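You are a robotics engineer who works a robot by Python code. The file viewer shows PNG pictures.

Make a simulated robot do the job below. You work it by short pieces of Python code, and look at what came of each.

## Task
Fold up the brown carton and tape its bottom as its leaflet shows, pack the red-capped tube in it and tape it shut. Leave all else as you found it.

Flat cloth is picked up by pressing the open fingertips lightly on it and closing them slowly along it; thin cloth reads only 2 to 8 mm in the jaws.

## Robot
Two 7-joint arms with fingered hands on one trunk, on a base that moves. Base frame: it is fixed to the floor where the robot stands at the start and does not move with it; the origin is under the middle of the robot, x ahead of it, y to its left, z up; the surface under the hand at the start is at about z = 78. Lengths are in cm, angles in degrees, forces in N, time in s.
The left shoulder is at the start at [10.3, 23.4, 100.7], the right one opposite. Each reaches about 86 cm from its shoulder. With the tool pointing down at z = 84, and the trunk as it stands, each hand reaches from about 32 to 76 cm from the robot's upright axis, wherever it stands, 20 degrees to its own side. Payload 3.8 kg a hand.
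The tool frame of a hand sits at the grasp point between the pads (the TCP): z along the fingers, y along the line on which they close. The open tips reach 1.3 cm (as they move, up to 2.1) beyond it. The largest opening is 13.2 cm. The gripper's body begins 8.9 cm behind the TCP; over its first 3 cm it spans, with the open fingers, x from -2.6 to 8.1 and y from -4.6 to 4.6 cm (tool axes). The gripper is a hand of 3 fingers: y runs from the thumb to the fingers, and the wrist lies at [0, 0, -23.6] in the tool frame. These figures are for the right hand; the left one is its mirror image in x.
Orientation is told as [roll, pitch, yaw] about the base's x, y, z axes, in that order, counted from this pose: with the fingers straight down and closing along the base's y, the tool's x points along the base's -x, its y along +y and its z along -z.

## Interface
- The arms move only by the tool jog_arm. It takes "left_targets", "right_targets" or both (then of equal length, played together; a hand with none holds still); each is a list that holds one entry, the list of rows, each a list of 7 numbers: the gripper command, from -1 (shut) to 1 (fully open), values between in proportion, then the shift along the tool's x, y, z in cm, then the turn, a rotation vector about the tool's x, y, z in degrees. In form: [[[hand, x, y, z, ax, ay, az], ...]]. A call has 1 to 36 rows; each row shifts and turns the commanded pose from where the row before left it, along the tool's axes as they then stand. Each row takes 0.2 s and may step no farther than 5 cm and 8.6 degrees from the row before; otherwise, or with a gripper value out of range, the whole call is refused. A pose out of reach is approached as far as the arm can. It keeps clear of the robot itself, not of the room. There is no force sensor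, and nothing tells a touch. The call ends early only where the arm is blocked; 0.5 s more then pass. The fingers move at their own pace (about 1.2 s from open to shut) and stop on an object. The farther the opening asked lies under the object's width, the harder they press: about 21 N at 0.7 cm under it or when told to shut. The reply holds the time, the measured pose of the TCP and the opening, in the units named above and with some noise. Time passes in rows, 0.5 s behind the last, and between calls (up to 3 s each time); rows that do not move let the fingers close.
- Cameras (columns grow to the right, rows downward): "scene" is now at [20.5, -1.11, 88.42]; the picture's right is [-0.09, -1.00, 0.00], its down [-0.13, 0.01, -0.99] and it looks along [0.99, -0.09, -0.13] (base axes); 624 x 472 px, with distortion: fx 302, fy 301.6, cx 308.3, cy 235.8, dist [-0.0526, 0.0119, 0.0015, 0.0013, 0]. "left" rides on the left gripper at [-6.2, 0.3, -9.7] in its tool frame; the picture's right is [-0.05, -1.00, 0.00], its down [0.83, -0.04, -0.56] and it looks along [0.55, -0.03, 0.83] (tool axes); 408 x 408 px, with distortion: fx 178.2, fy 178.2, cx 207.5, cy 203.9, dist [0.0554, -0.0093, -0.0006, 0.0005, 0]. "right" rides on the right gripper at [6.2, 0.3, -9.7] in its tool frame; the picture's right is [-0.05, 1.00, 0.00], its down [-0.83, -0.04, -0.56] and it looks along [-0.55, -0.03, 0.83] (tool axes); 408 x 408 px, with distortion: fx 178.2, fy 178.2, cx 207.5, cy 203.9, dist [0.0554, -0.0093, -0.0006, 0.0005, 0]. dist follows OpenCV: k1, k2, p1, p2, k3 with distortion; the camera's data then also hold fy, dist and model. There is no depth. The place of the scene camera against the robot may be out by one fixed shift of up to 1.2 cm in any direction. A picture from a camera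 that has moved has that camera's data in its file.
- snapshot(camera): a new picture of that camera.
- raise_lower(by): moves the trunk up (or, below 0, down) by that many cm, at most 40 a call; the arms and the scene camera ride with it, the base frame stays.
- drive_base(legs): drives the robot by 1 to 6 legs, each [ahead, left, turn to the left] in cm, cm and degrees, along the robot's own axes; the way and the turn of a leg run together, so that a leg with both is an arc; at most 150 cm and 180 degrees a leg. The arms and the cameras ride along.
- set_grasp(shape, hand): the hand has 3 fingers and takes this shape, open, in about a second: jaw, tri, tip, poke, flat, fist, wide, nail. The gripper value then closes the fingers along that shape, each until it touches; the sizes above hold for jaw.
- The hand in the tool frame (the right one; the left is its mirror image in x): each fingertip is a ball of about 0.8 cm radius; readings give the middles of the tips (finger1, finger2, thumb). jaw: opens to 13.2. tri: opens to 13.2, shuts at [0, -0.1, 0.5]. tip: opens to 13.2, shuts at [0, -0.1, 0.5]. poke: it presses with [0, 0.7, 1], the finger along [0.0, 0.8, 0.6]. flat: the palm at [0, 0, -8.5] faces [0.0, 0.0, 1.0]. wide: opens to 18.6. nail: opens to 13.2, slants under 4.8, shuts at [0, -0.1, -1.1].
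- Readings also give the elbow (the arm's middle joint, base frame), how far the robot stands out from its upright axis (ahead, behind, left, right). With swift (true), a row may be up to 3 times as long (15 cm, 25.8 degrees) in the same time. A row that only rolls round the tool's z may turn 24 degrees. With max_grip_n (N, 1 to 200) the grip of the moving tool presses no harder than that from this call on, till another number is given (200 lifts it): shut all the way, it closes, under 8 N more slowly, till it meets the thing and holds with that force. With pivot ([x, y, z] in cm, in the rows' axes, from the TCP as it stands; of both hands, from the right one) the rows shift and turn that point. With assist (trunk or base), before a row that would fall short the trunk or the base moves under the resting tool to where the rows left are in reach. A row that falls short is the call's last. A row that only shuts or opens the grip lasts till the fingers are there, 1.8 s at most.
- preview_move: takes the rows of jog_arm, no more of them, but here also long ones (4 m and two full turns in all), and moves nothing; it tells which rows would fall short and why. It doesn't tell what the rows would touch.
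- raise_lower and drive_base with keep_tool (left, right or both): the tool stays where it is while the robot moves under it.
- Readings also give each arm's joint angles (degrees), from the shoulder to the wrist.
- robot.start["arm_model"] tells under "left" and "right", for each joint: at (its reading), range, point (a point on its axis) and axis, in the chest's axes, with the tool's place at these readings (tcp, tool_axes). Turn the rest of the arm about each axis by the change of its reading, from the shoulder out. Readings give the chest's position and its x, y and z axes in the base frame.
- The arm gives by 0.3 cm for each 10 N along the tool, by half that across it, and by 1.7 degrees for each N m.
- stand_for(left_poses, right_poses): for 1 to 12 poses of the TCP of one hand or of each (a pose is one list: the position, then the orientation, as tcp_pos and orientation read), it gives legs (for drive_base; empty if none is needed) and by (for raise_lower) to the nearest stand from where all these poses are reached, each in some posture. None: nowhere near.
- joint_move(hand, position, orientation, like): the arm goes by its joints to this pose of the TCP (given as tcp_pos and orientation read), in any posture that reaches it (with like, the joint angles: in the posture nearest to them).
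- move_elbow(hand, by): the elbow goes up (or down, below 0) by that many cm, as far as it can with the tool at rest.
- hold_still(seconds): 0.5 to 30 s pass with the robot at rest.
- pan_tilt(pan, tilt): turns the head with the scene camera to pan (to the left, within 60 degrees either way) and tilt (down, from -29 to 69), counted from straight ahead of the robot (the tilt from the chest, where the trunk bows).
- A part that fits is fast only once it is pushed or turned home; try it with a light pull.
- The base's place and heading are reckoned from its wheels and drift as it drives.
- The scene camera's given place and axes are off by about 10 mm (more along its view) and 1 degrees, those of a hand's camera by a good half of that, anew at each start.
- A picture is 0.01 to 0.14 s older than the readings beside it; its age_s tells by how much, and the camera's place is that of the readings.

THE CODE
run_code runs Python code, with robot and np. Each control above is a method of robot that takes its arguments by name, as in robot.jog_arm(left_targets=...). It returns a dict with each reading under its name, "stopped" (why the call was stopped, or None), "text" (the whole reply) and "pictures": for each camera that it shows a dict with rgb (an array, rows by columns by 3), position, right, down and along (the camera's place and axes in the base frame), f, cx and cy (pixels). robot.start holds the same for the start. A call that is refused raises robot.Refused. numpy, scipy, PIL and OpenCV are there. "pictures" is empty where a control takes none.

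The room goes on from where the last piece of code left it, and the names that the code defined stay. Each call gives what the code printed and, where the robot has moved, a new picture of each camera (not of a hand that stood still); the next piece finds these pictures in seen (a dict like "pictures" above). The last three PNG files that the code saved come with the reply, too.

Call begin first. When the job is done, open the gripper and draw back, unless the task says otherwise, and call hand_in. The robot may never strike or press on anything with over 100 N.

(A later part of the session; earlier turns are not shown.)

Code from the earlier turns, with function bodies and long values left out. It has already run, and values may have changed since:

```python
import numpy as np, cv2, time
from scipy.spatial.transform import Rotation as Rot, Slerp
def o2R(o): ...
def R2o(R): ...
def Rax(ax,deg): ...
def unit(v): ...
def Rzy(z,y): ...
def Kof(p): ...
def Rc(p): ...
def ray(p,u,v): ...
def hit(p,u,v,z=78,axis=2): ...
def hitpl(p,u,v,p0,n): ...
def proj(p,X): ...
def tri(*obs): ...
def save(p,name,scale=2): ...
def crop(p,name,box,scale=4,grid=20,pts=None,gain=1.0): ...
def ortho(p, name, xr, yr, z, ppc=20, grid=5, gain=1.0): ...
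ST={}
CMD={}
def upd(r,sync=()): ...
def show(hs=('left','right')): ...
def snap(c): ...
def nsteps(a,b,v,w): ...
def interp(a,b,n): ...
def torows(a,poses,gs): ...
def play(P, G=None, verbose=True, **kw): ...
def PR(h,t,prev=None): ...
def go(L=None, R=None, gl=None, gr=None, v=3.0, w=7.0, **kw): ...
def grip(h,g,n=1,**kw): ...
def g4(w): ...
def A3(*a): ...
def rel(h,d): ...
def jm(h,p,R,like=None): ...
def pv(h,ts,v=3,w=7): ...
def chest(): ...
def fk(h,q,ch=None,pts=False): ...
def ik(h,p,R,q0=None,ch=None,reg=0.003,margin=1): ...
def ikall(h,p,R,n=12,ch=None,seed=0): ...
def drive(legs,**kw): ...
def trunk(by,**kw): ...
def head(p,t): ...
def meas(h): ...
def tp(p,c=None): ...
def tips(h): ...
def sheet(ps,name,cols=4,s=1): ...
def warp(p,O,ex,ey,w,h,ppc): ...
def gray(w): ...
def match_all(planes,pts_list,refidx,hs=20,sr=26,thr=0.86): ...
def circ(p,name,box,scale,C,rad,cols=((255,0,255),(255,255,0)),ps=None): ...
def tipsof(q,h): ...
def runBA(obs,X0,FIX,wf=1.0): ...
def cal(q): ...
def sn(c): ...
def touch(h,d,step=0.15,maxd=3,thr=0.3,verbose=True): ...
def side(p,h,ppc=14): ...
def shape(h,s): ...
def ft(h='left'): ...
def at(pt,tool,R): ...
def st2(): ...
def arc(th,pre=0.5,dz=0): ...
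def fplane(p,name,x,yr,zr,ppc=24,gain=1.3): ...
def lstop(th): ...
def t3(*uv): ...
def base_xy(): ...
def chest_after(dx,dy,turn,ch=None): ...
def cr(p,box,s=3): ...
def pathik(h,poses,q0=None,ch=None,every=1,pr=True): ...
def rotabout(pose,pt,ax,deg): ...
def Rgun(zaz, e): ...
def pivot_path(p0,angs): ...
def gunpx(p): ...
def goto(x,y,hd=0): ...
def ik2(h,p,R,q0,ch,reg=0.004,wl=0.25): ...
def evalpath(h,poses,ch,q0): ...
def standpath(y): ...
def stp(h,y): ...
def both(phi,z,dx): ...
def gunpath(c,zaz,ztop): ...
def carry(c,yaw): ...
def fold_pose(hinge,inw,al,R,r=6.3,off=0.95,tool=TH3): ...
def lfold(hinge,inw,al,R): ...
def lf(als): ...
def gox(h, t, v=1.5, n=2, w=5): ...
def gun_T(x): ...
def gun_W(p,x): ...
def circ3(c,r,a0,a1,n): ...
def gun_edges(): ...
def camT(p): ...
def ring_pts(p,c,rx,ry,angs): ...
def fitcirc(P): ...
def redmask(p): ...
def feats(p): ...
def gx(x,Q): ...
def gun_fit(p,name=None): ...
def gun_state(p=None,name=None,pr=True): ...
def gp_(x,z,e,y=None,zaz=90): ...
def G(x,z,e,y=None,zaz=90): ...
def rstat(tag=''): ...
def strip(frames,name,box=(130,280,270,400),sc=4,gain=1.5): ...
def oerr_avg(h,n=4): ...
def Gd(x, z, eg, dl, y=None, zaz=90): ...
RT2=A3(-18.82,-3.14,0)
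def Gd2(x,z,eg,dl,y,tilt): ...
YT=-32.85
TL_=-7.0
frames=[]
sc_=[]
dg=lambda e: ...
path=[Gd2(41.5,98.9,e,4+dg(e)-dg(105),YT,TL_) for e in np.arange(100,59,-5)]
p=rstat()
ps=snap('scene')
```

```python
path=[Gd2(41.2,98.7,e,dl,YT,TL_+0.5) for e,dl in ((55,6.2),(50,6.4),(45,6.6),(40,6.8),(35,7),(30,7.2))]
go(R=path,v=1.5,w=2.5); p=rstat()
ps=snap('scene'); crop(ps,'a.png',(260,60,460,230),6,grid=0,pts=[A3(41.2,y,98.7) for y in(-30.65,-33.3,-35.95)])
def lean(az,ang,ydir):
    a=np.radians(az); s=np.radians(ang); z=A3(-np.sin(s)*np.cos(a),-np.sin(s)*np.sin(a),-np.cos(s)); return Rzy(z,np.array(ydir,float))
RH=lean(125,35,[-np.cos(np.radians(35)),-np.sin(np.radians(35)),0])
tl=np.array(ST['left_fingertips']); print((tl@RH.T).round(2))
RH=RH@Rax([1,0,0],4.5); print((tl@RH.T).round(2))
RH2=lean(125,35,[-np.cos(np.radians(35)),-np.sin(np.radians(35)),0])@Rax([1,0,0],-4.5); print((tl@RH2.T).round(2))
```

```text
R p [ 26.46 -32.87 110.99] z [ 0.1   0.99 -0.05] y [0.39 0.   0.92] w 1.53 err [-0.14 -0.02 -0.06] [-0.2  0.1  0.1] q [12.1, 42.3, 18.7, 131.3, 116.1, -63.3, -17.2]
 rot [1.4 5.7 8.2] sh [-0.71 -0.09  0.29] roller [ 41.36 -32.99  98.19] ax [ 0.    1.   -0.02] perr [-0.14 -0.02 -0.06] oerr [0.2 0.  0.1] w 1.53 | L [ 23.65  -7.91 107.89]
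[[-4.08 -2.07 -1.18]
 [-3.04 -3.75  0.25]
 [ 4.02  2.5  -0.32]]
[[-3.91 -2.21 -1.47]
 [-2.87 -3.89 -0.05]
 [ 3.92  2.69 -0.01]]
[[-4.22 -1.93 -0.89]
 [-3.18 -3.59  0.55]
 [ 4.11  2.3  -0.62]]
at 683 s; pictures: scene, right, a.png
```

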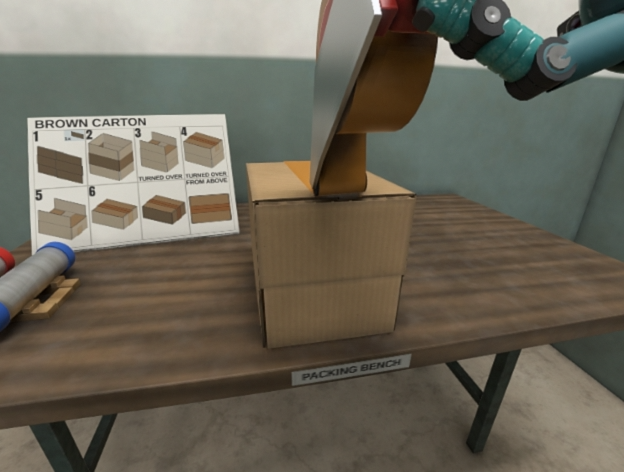

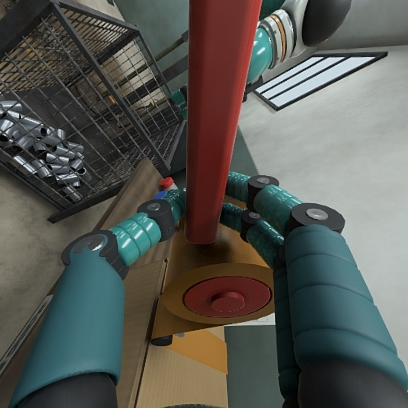

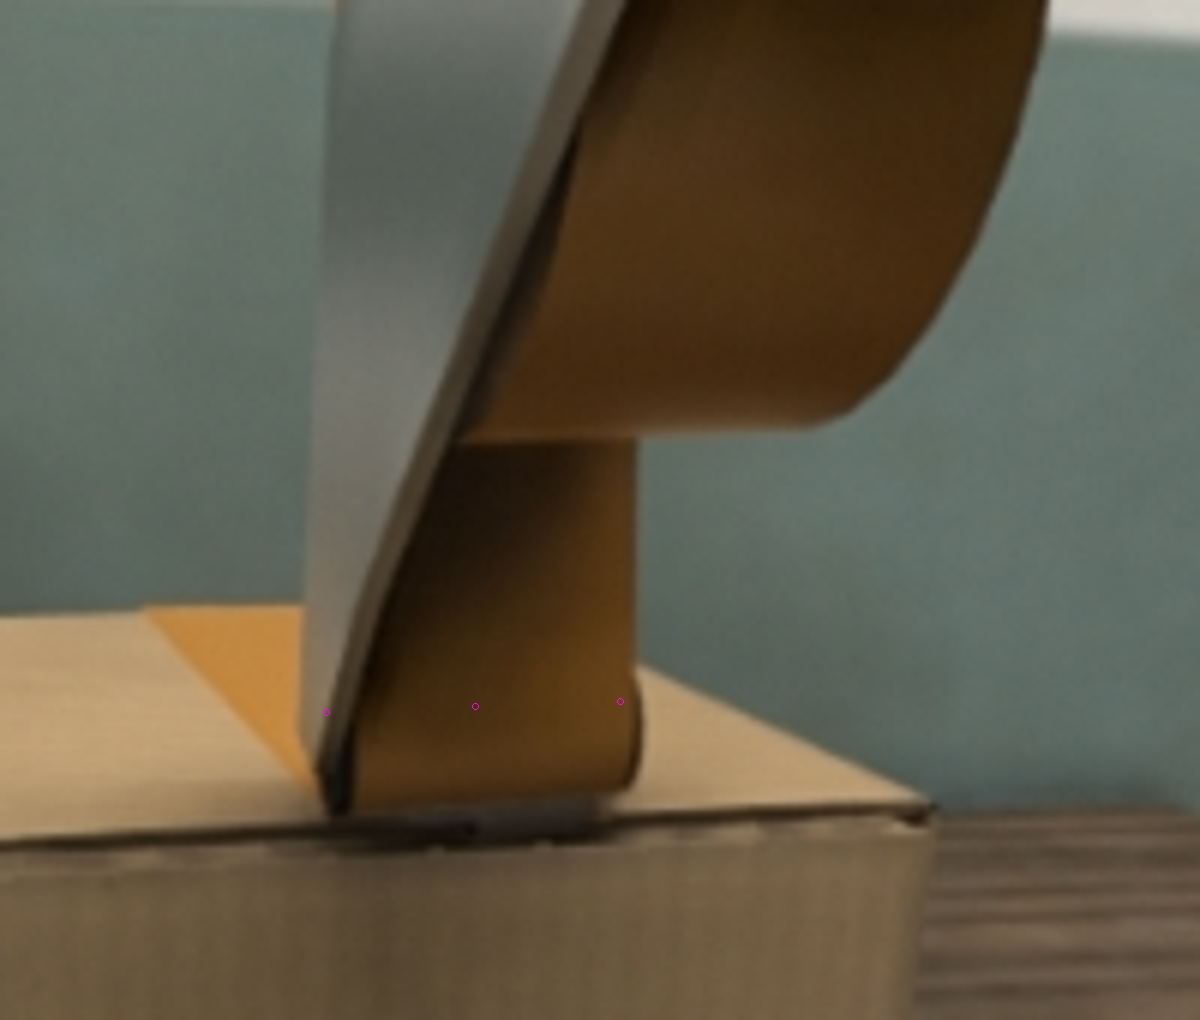

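```python
grip('left',g4(3.5))
RH0=lean(125,40,[-np.cos(np.radians(35)),-np.sin(np.radians(35)),0])
tl=np.array(ST['left_fingertips'])
best=min(np.arange(-14,1,0.5),key=lambda a:abs((tl@(RH0@Rax([1,0,0],a)).T)[0,2]-(tl@(RH0@Rax([1,0,0],a)).T)[2,2]))
RH=RH0@Rax([1,0,0],best); print(best,(tl@RH.T).round(2))
pl_=[(A3(46,-12,108),RH),(A3(52,-20,104),RH),(A3(51.8,-32,101.5),RH)]
pathik('left',pl_+[(A3(51.8,-32,98.4),RH)]); pv('left',pl_+[(A3(51.8,-32,98.4),RH)])
go(L=pl_[:2],v=3,w=5)
pl=snap('left'); crop(pl,'b.png',(0,0,408,408),2.5,grid=0)
```

```text
L p [ 23.71  -7.8  107.96] z [ 0.   -0.21 -0.98] y [-0.   -0.98  0.21] w 3.39 err [ 0.03 -0.03  0.17] [0. 0. 0.] q [99.4, 62.1, -60.7, 117.8, 111.1, -87.7, -19.9]
-13.0 [[-2.58 -0.67 -0.74]
 [-1.58 -2.2   0.75]
 [ 2.35  0.86 -0.75]]
0 [ 46. -12. 108.] z [ 0.17 -0.64 -0.75] [  89.   43.  -51.   72.  107.  -74. -114.] 0.01 elb [ 17.  17. 118.]
1 [ 52. -20. 104.] z [ 0.17 -0.64 -0.75] [  94.   24.  -54.   46.  105.  -71. -124.] 0.0 elb [ 21.   7. 117.]
2 [ 51.8 -32.  101.5] z [ 0.17 -0.64 -0.75] [ 100.    6.  -56.   30.  103.  -65. -124.] 0.0 elb [ 21.  -4. 117.]
3 [ 51.8 -32.   98.4] z [ 0.17 -0.64 -0.75] [  97.    5.  -57.   29.  103.  -63. -126.] 0.0 elb [ 21.  -4. 116.]
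every row is in reach
left fingertips at the last pose, as now bent (base frame): [[45.3, -37.8, 97.8], [46.2, -39.4, 99.4], [50.5, -36.8, 97.8]]
L p [ 51.87 -20.01 104.12] z [ 0.17 -0.64 -0.75] y [-0.88 -0.44  0.17] w 3.39 err [-0.13 -0.01  0.12] [-0.   0.1 -0.3] q [94.3, 23.7, -53.0, 45.7, 103.6, -71.9, -123.6]
at 690 s; pictures: scene, left, b.png
```

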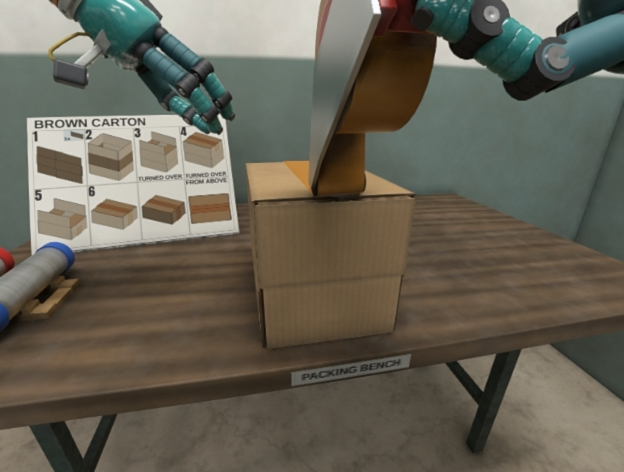

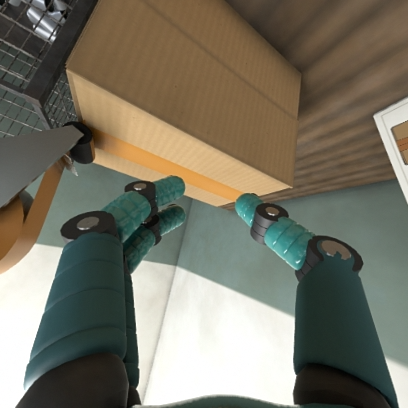

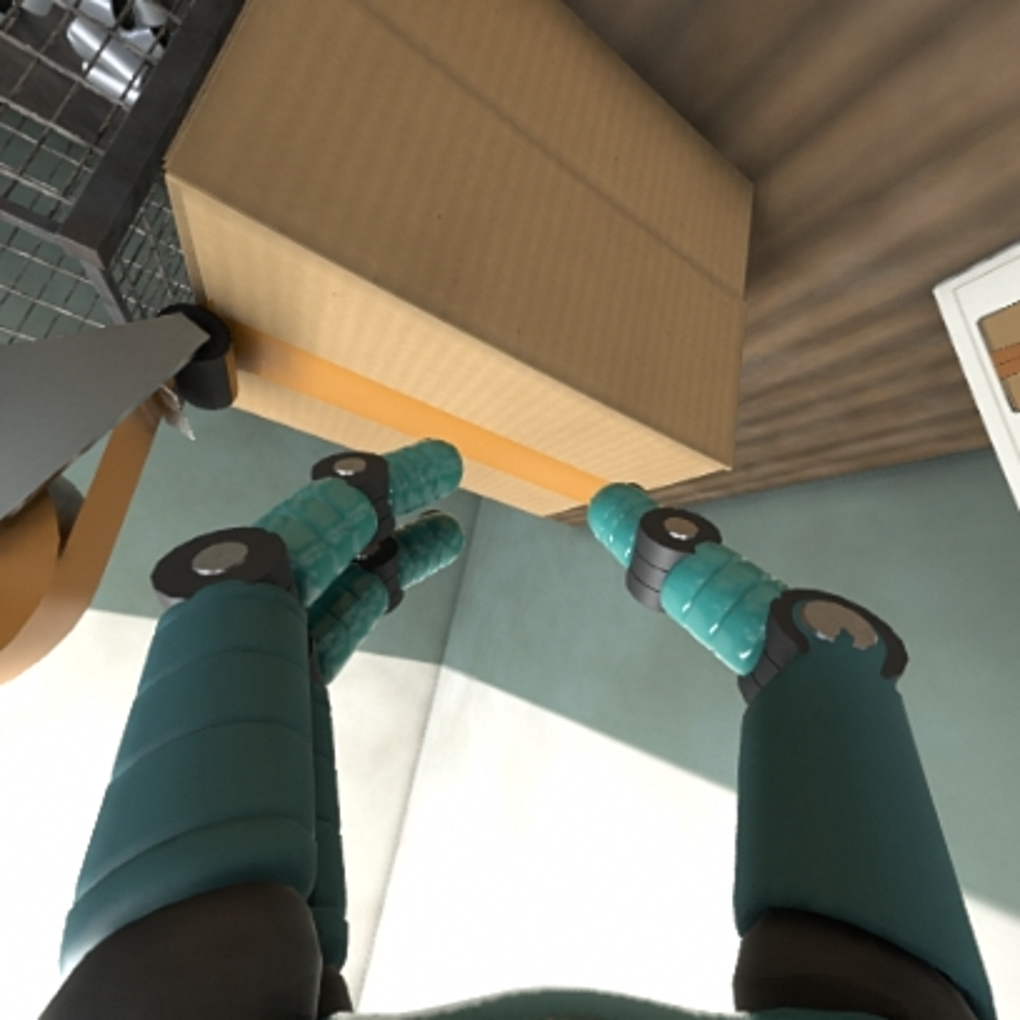

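```python
go(L=(A3(51.8,-31.5,101.0),RH),v=1.5,w=5)
go(L=(A3(51.8,-31.5,99.0),RH),v=0.8,verbose=False)
for i in range(8):
    go(L=rel('left',A3(0,0,-0.15)),verbose=False); P,R=meas('left'); e=P-CMD['left'][0]
    print(CMD['left'][0][2].round(2),P.round(2),e.round(2),np.degrees(Rot.from_matrix(R@CMD['left'][1].T).as_rotvec()).round(1),ST['left_width'])
    if e[2]>0.42: break
p=rstat(); pl=snap('left'); crop(pl,'b.png',(0,0,408,408),2.5,grid=0)
```

```text
L p [ 51.58 -31.62 101.09] z [ 0.17 -0.64 -0.75] y [-0.88 -0.44  0.17] w 3.39 err [-0.22 -0.12  0.09] [-0.   0.  -0.3] q [98.8, 6.2, -52.8, 29.6, 99.6, -66.4, -124.2]
98.85 [ 51.7  -31.53  98.85] [-0.1  -0.03  0.  ] [ 0.   0.  -0.2] 3.39
98.7 [ 51.8  -31.52  98.79] [ 0.   -0.02  0.09] [-0.   0.1 -0.3] 3.39
98.55 [ 51.88 -31.56  98.66] [ 0.08 -0.06  0.11] [ 0.  -0.1 -0.1] 3.38
98.4 [ 51.84 -31.6   98.61] [ 0.04 -0.1   0.21] [ 0.1 -0.1 -0.3] 3.52
98.25 [ 51.88 -31.57  98.61] [ 0.08 -0.07  0.36] [-0.1 -0.4 -0.2] 3.47
98.1 [ 51.87 -31.57  98.61] [ 0.07 -0.07  0.51] [-0.  -0.5 -0.3] 3.42
 rot [1.6 6.  8.4] sh [-0.69 -0.09  0.28] roller [ 41.41 -32.89  98.36] ax [-0.    1.   -0.02] perr [-0.02 -0.01  0.16] oerr [0.  0.1 0. ] w 1.54 | L [ 51.87 -31.57  98.61]
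at 696 s; pictures: scene, left, b.png
```

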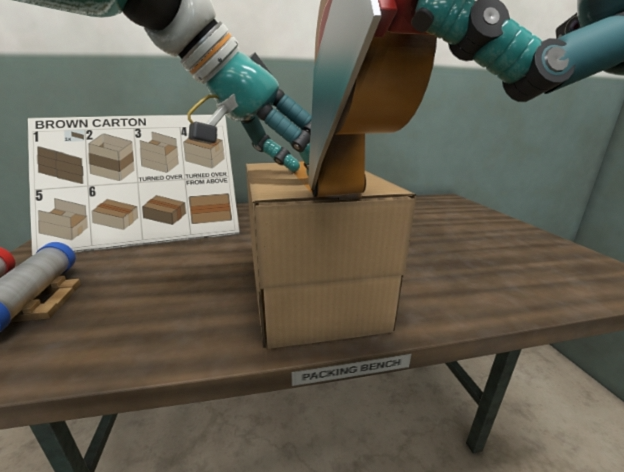

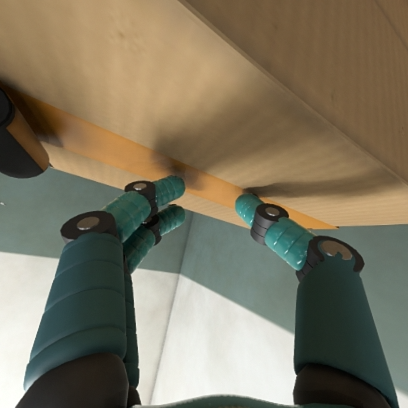

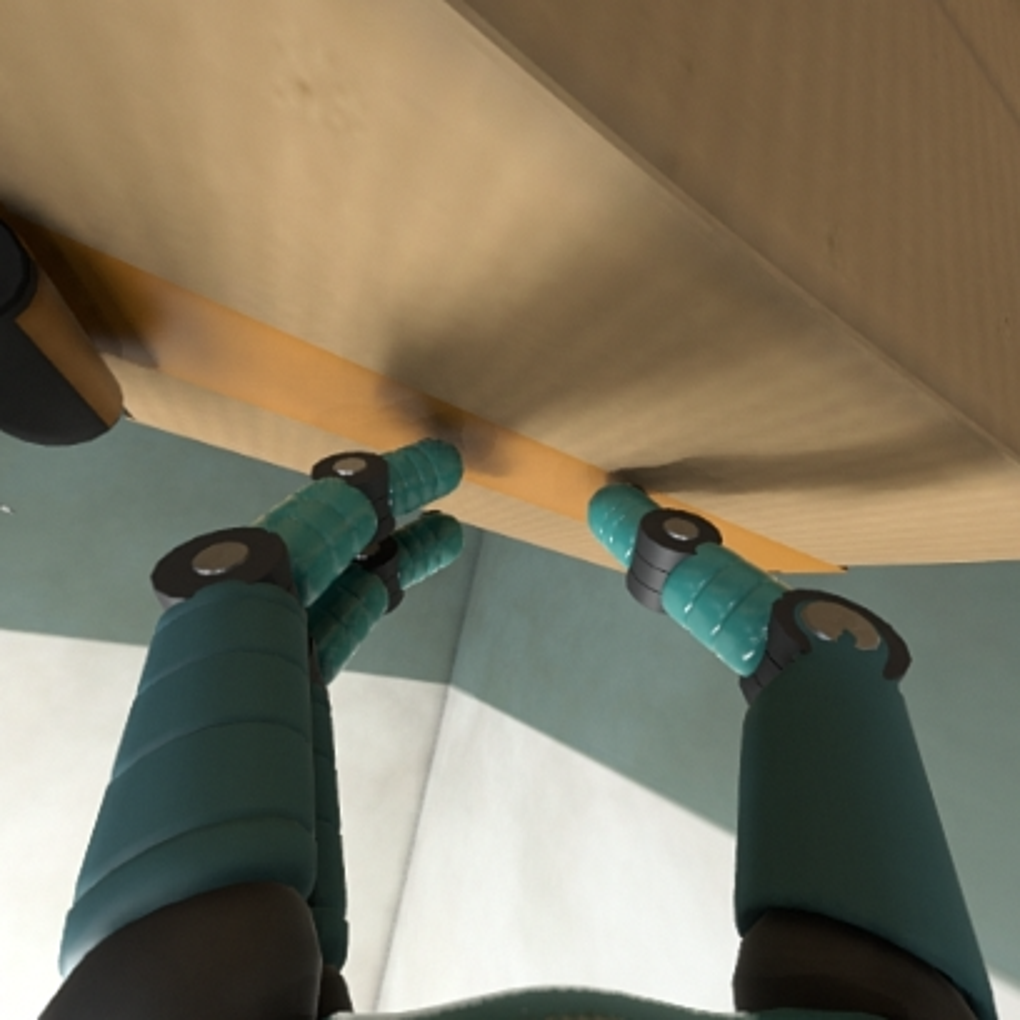

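```python
path=[Gd2(x,z,e,dl,YT,TL_+0.8) for x,z,e,dl in ((40.6,98.25,26,8.4),(40.0,97.9,22,8.6),(39.5,97.3,18,8.8),(39.2,96.6,15,9),(39.1,96.0,13,9.2))]
pv('right',path+[Gd2(39.4,96,12,17,YT,TL_+1),Gd2(39.4,91.3,12,17,YT,TL_+1)])
go(R=path,v=0.6,w=2); p=rstat()
ps=snap('scene'); crop(ps,'a.png',(260,100,460,300),5,grid=0,pts=[A3(39.1,y,96.0) for y in(-30.65,-33.3,-35.95)]); crop(p,'c.png',(100,260,300,408),6,grid=0)
print(oerr_avg('right',3))
```

```text
every row is in reach
right fingertips at the last pose, as now bent (base frame): [[16.9, -34.2, 100.6], [19.2, -34.8, 100.5], [18.3, -34.7, 97.2]]
R p [ 21.35 -32.97 103.75] z [ 0.11  0.99 -0.01] y [0.06 0.   1.  ] w 1.54 err [-0.19 -0.12  0.13] [-0.1 -0.3  0. ] q [-2.4, 28.5, 18.1, 134.8, 113.0, -69.5, -49.7]
 rot [2.  6.5 5. ] sh [-0.74 -0.03  0.35] roller [ 40.04 -32.73  97.63] ax [-0.01  1.   -0.03] perr [-0.19 -0.12  0.13] oerr [ 0.1  0.  -0.3] w 1.54 | L [ 51.67 -31.55  98.8 ]
(array([ 0.13,  0.08, -0.28]), array([-0.17, -0.13,  0.17]))
at 702 s; pictures: scene, right, a.png, c.png
```

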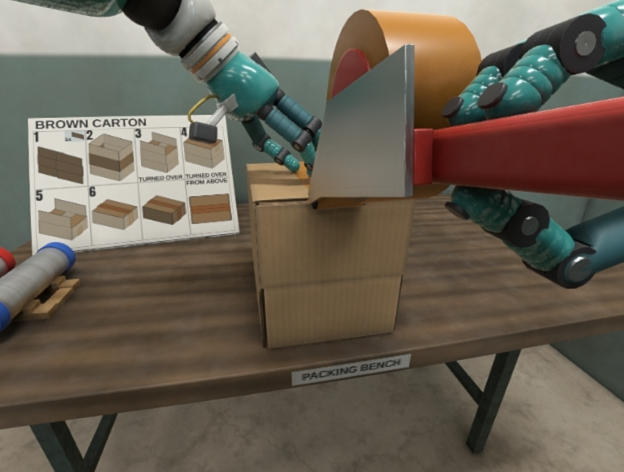

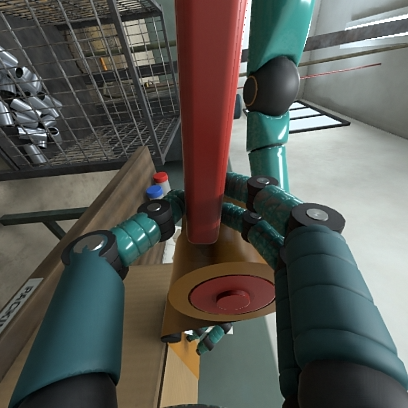

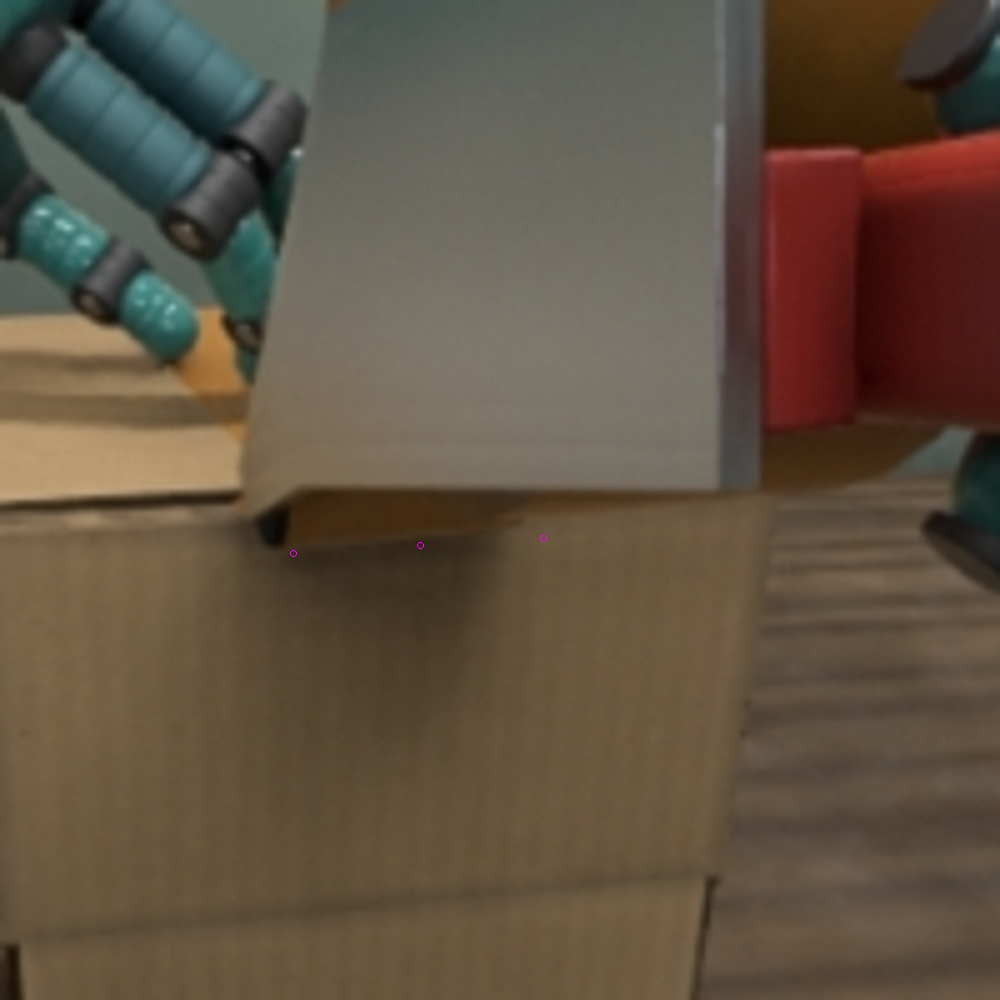

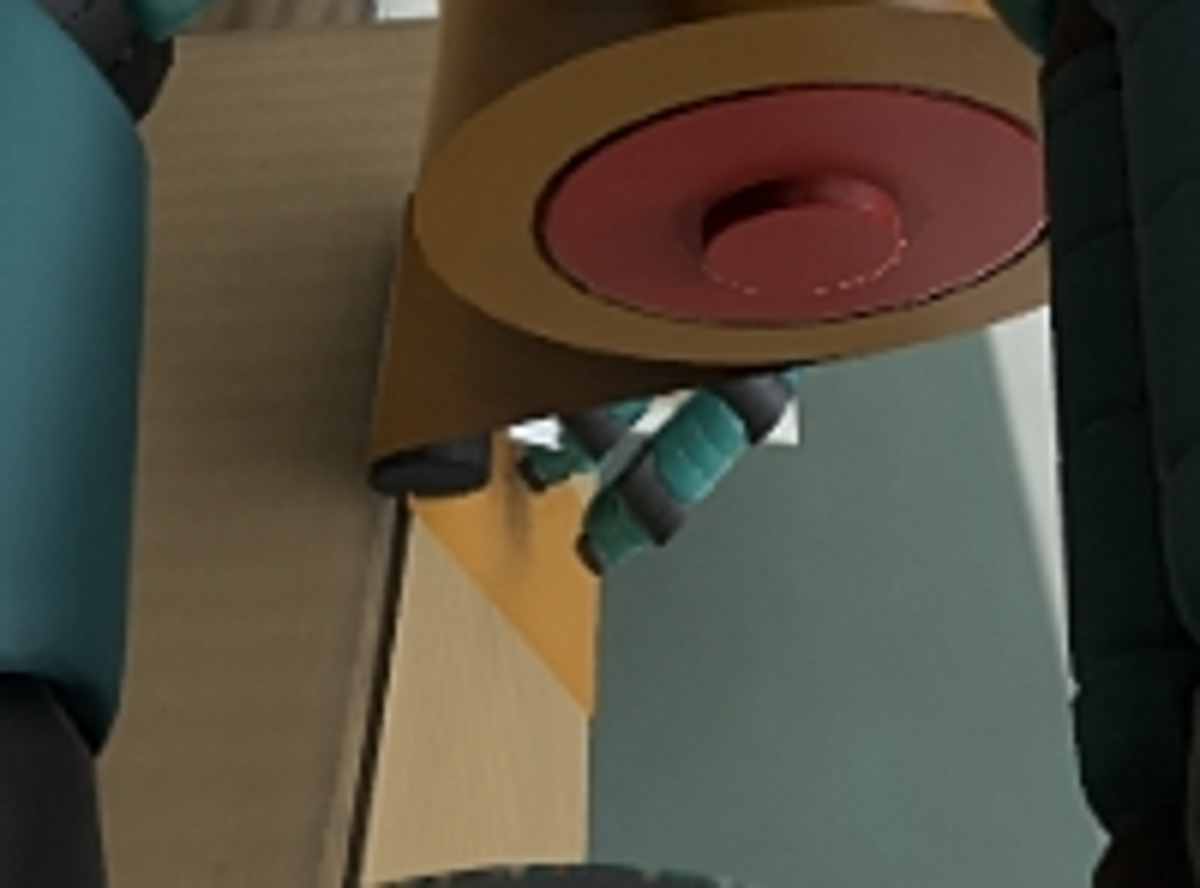

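```python
def Gw(x,z,eg,dl,y=-32.95,tilt=-7.9,tw=-2.5):
    p,R=Gd2(x-0.4,z,eg,dl,y,tilt); return (p,R@Rax([1,0,0],tw))
frames=[]
for x,z,e,dl in ((38.9,96.0,13,9.2),(38.9,95.4,12,9.2)):
    go(R=Gw(x,z,e,dl),v=0.4,w=1.5,verbose=False); p=rstat((x,z,e,dl)); frames.append(p)
ps=snap('scene'); crop(ps,'a.png',(280,170,400,250),9,grid=0,pts=[A3(39.1,y,96.0) for y in(-30.65,-33.3,-35.95)]); crop(p,'c.png',(100,260,300,408),6,grid=0)
print(oerr_avg('right',3))
```

```text
(38.9, 96.0, 13, 9.2) rot [0.9 5.3 8.7] sh [-0.72 -0.08  0.27] roller [ 38.98 -33.57  96.44] ax [0.04 1.   0.03] perr [-0.18 -0.28  0.12] oerr [-0.1  0.2  0. ] w 1.67 | L [ 51.67 -31.49  98.79]
(38.9, 95.4, 12, 9.2) rot [1.3 5.2 8.9] sh [-0.63 -0.09  0.19] roller [ 38.93 -33.44  95.81] ax [0.05 1.   0.03] perr [-0.09 -0.01  0.19] oerr [-0.3  0.1  0.1] w 1.67 | L [ 51.69 -31.49  98.79]
(array([-0.28,  0.1 ,  0.13]), array([-0.11, -0.02,  0.19]))
at 705 s; pictures: scene, right, a.png, c.png
```

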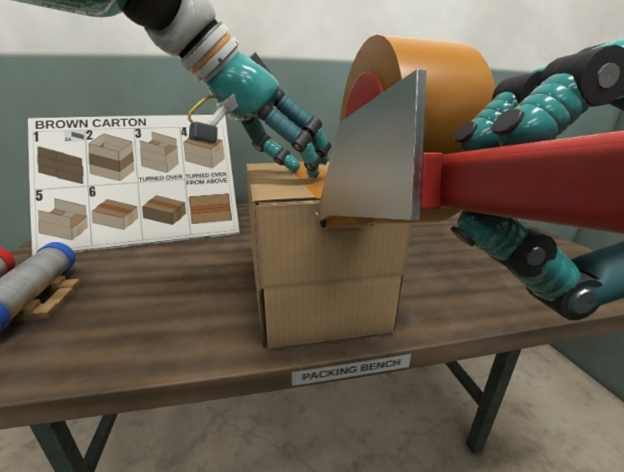

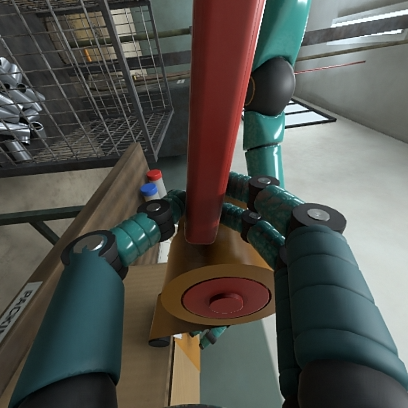

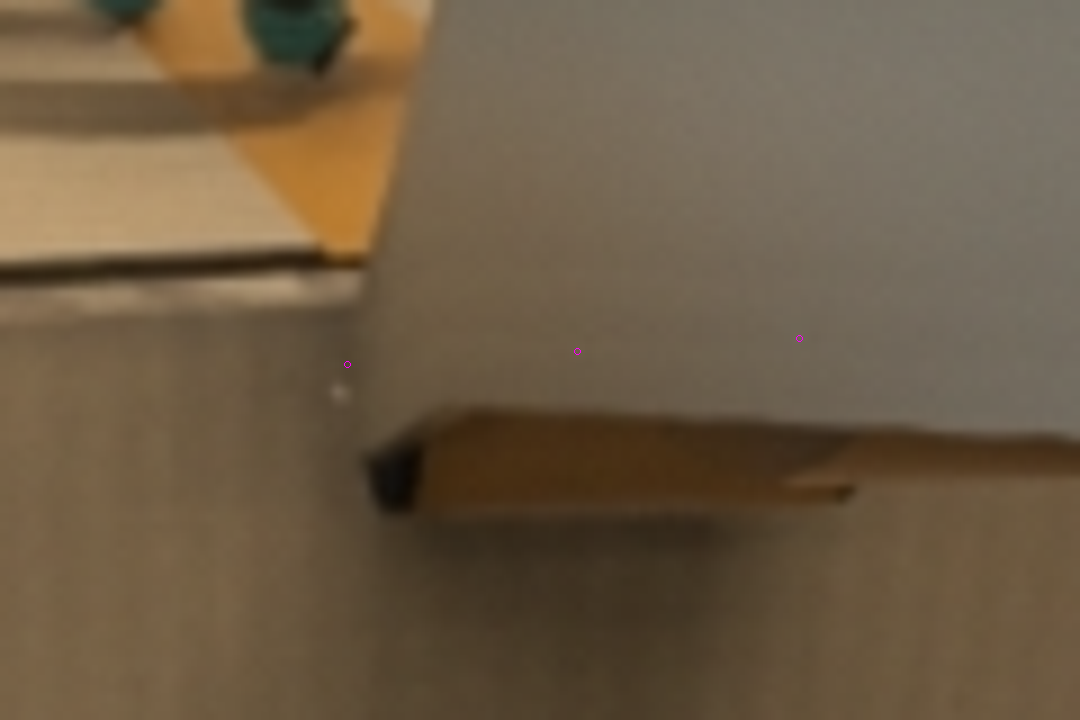

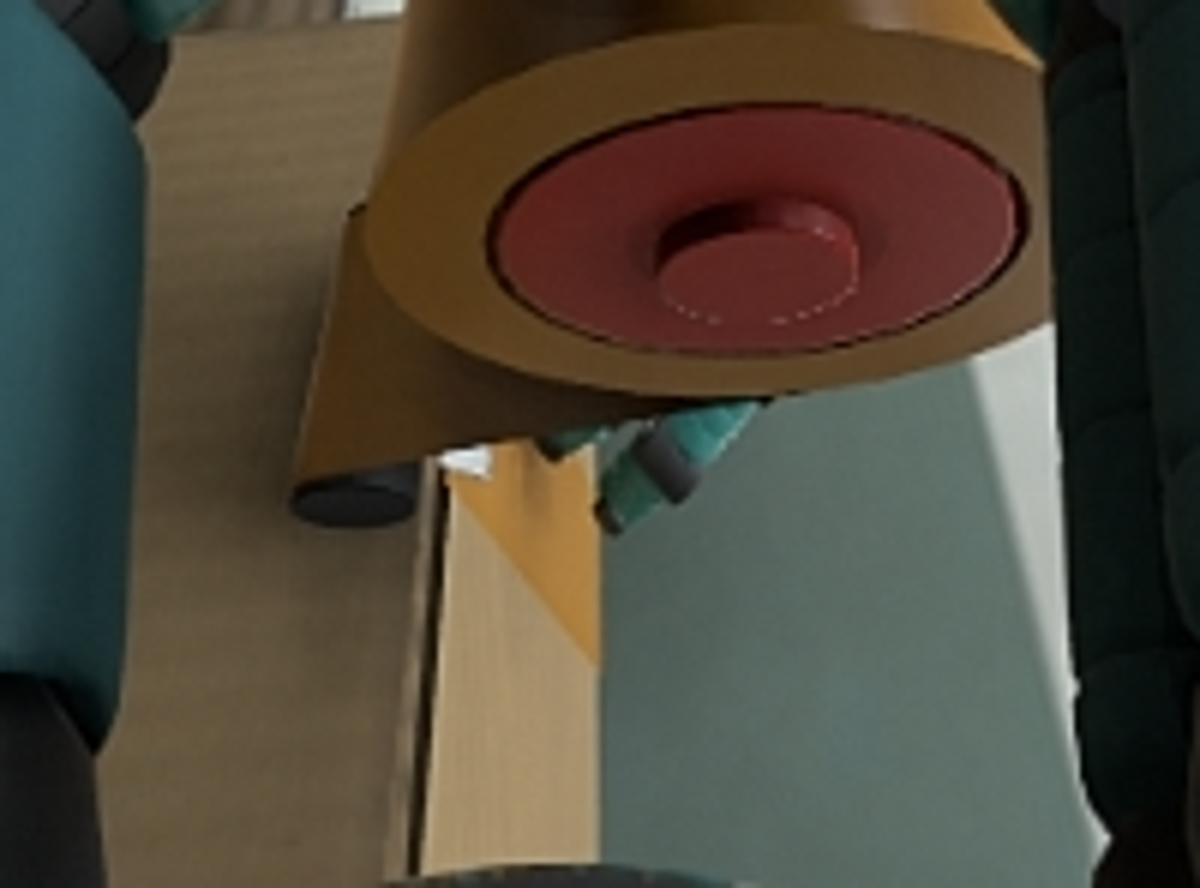

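```python
KW=dict(y=-32.85,tilt=-6.8,tw=-1.2)
frames=[]; sc_=[]
for x,z,e,dl in ((39.0,95.6,12,9.2),(39.4,95.6,12,9.2),(39.45,95.6,12,12),(39.45,95.6,12,15),(39.45,95.6,12,17.5),(39.45,94.6,12,17.5)):
    go(R=Gw(x,z,e,dl,**KW),v=0.4,w=1.5,verbose=False); p=rstat((x,z,e,dl)); frames.append(p); sc_.append(snap('scene'))
strip([frames[i] for i in (1,3,4,5)],'c.png',box=(120,285,220,385),sc=4,gain=1.3)
strip([sc_[i] for i in (1,4,5)],'a.png',box=(300,185,380,260),sc=6,gain=1.3)
```

```text
(39.0, 95.6, 12, 9.2) rot [1.3 5.7 9.1] sh [-0.64 -0.08  0.22] roller [ 39.11 -33.15  95.86] ax [0.02 1.   0.  ] perr [-0.01 -0.15  0.11] oerr [0.1 0.  0. ] w 1.66 | L [ 51.69 -31.49  98.79]
(39.4, 95.6, 12, 9.2) rot [1.2 5.7 9.4] sh [-0.65 -0.09  0.21] roller [ 39.32 -33.15  95.69] ax [0.01 1.   0.01] perr [-0.14 -0.23  0.11] oerr [0.1 0.2 0.2] w 1.66 | L [ 51.69 -31.49  98.79]
(39.45, 95.6, 12, 12) rot [ 1.7  5.5 11.5] sh [-0.66 -0.1   0.25] roller [ 39.41 -33.16  95.87] ax [0.02 1.   0.01] perr [-0.18 -0.2   0.04] oerr [-0.2  0.1  0.5] w 1.65 | L [ 51.65 -31.51  98.8 ]
(39.45, 95.6, 12, 15) rot [ 2.3  5.5 13.6] sh [-0.53 -0.11  0.13] roller [ 39.35 -33.1   96.33] ax [ 0.01  1.   -0.  ] perr [-0.22 -0.05  0.16] oerr [-0.1  0.3  0.7] w 1.65 | L [ 51.68 -31.52  98.81]
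(39.45, 95.6, 12, 17.5) rot [ 2.5  6.  15. ] sh [-0.4  -0.12  0.05] roller [ 39.39 -33.01  96.62] ax [ 0.01  1.   -0.01] perr [-0.18  0.    0.03] oerr [0.  0.2 0.7] w 1.65 | L [ 51.72 -31.51  98.82]
(39.45, 94.6, 12, 17.5) rot [ 3.2  6.  14.5] sh [-0.38 -0.1   0.04] roller [ 39.36 -33.26  95.93] ax [ 0.01  1.   -0.02] perr [-0.27 -0.18  0.13] oerr [-0.1  0.2  0.6] w 1.65 | L [ 51.84 -31.61  98.87]
at 710 s; pictures: scene, right, c.png, a.png
```

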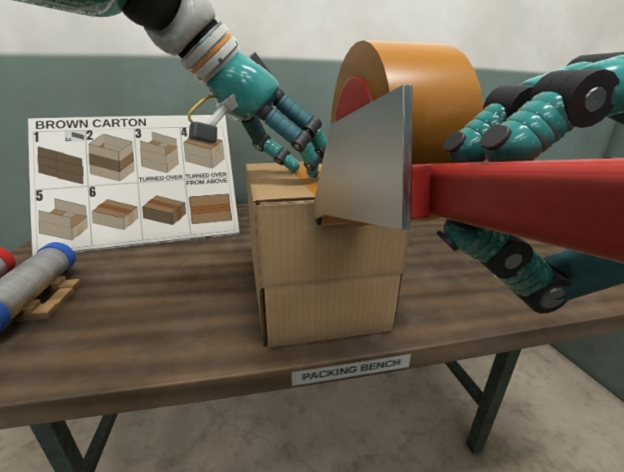

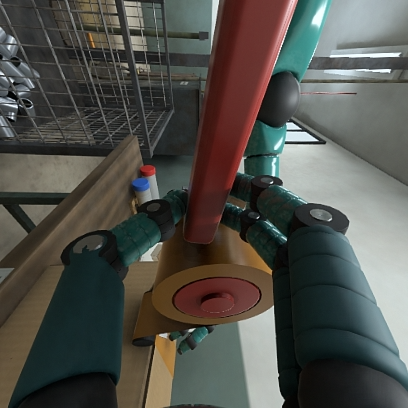

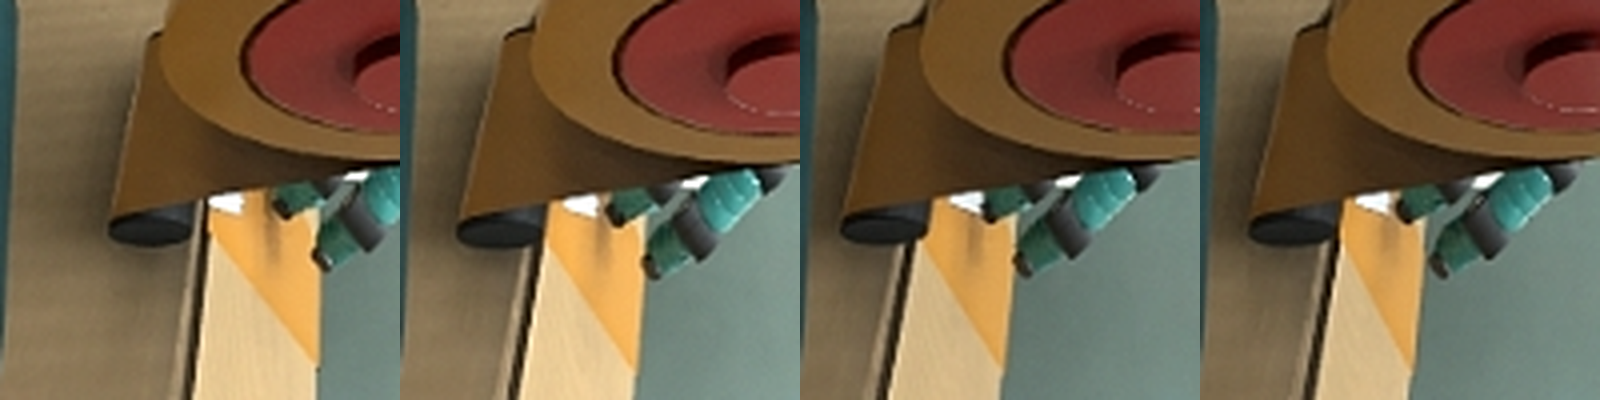

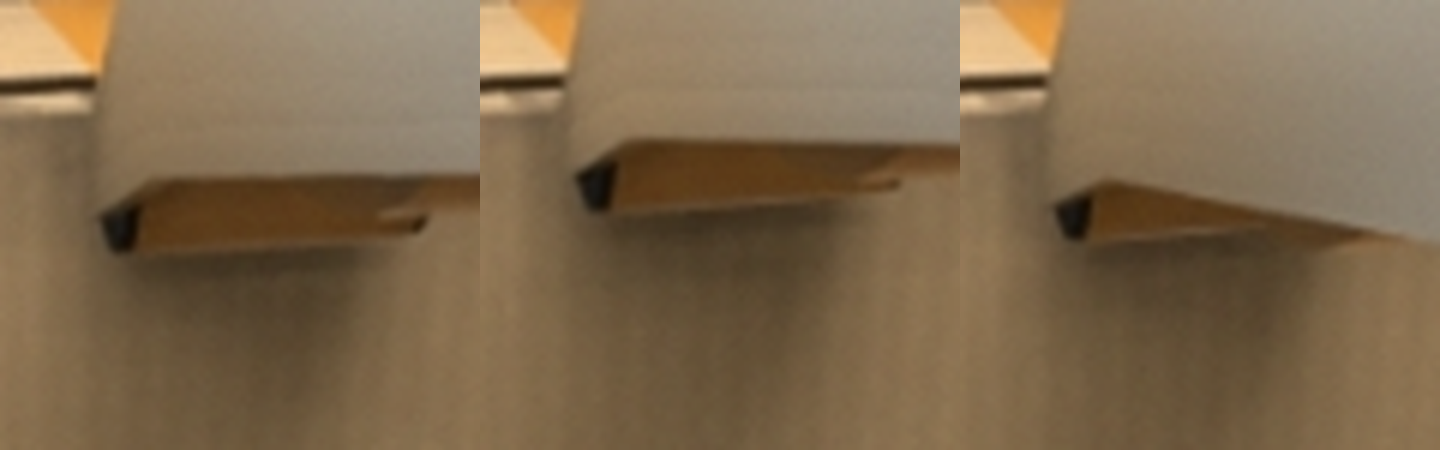

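```python
frames=[]; sc_=[]
for z in (93.6,92.6):
    go(R=Gw(39.5,z,12,17.5,**KW),v=0.4,w=1.5,verbose=False); p=rstat(z); frames.append(p); sc_.append(snap('scene'))
strip(frames,'c.png',box=(120,285,220,385),sc=7,gain=1.4)
strip(sc_,'a.png',box=(290,170,390,260),sc=7,gain=1.3)
```

```text
93.6 rot [ 3.3  6.2 14.8] sh [-0.34 -0.11  0.  ] roller [ 39.3  -33.16  94.69] ax [-0.    1.   -0.02] perr [-0.29 -0.13  0.03] oerr [0.  0.3 0.7] w 1.65 | L [ 51.77 -31.53  98.79]
92.6 rot [ 3.2  6.2 14.6] sh [-0.33 -0.09 -0.01] roller [ 39.24 -33.02  93.95] ax [ 0.    1.   -0.02] perr [-0.38  0.05  0.15] oerr [0.  0.2 0.5] w 1.65 | L [ 51.79 -31.44  98.67]
at 712 s; pictures: scene, right, c.png, a.png
```

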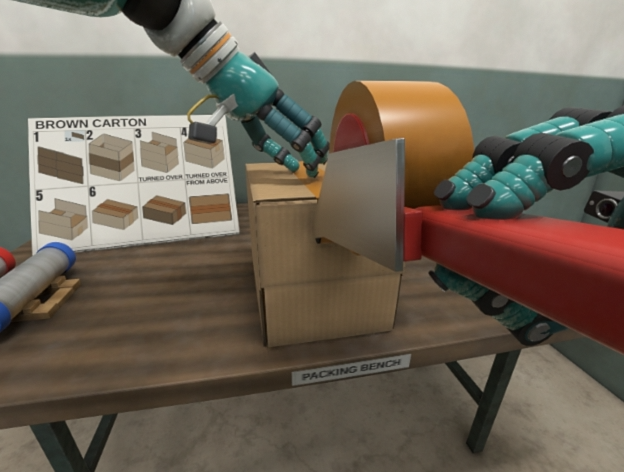

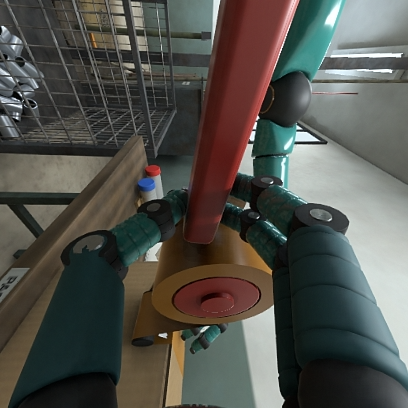

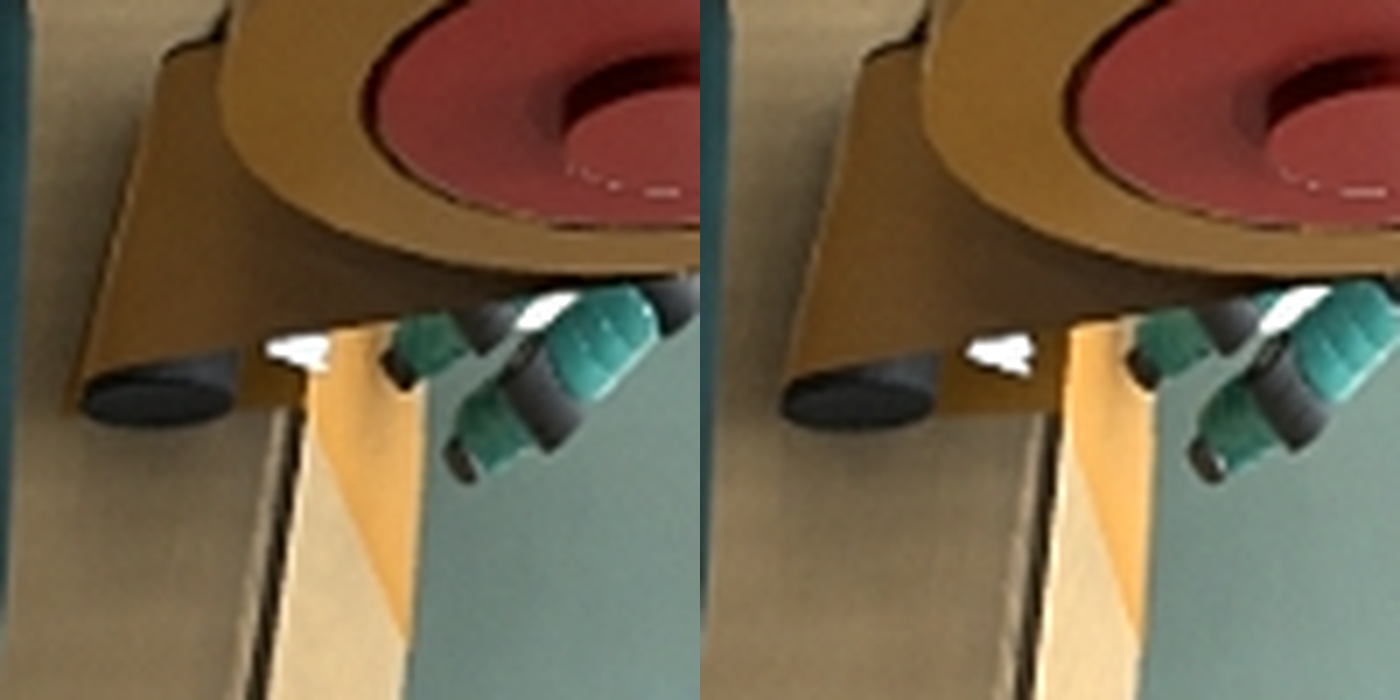

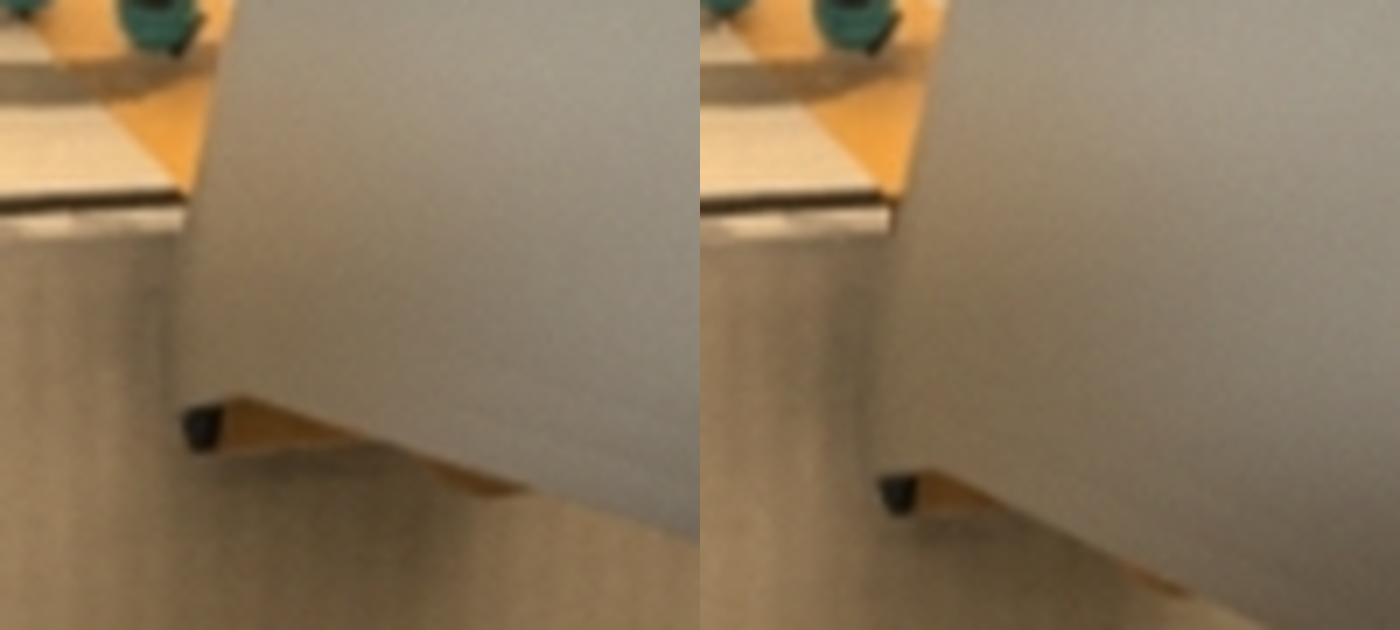

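```python
frames=[]; sc_=[]
for z in (91.8,91.0,90.2):
    go(R=Gw(39.55,z,12,17.5,**KW),v=0.4,w=1.5,verbose=False); p=rstat(z); frames.append(p); sc_.append(snap('scene'))
strip(frames,'c.png',box=(115,290,205,375),sc=6,gain=1.5)
strip(sc_,'a.png',box=(290,190,370,280),sc=6,gain=1.4)
```

```text
91.8 rot [ 3.3  6.3 14.8] sh [-0.31 -0.09 -0.02] roller [ 39.34 -33.11  93.04] ax [ 0.    1.   -0.02] perr [-0.29 -0.05  0.1 ] oerr [0.  0.2 0.5] w 1.65 | L [ 51.89 -31.44  98.7 ]
91.0 rot [ 3.2  6.2 14.6] sh [-0.32 -0.08  0.  ] roller [ 39.25 -33.18  92.42] ax [ 0.    1.   -0.02] perr [-0.41 -0.12  0.21] oerr [0.  0.2 0.5] w 1.65 | L [ 51.88 -31.4   98.74]
90.2 rot [ 3.4  6.4 14.9] sh [-0.26 -0.09 -0.06] roller [ 39.3  -33.29  91.29] ax [-0.    1.   -0.02] perr [-0.24 -0.19  0.03] oerr [0.1 0.2 0.6] w 1.65 | L [ 51.89 -31.42  98.72]
at 715 s; pictures: scene, right, c.png, a.png
```

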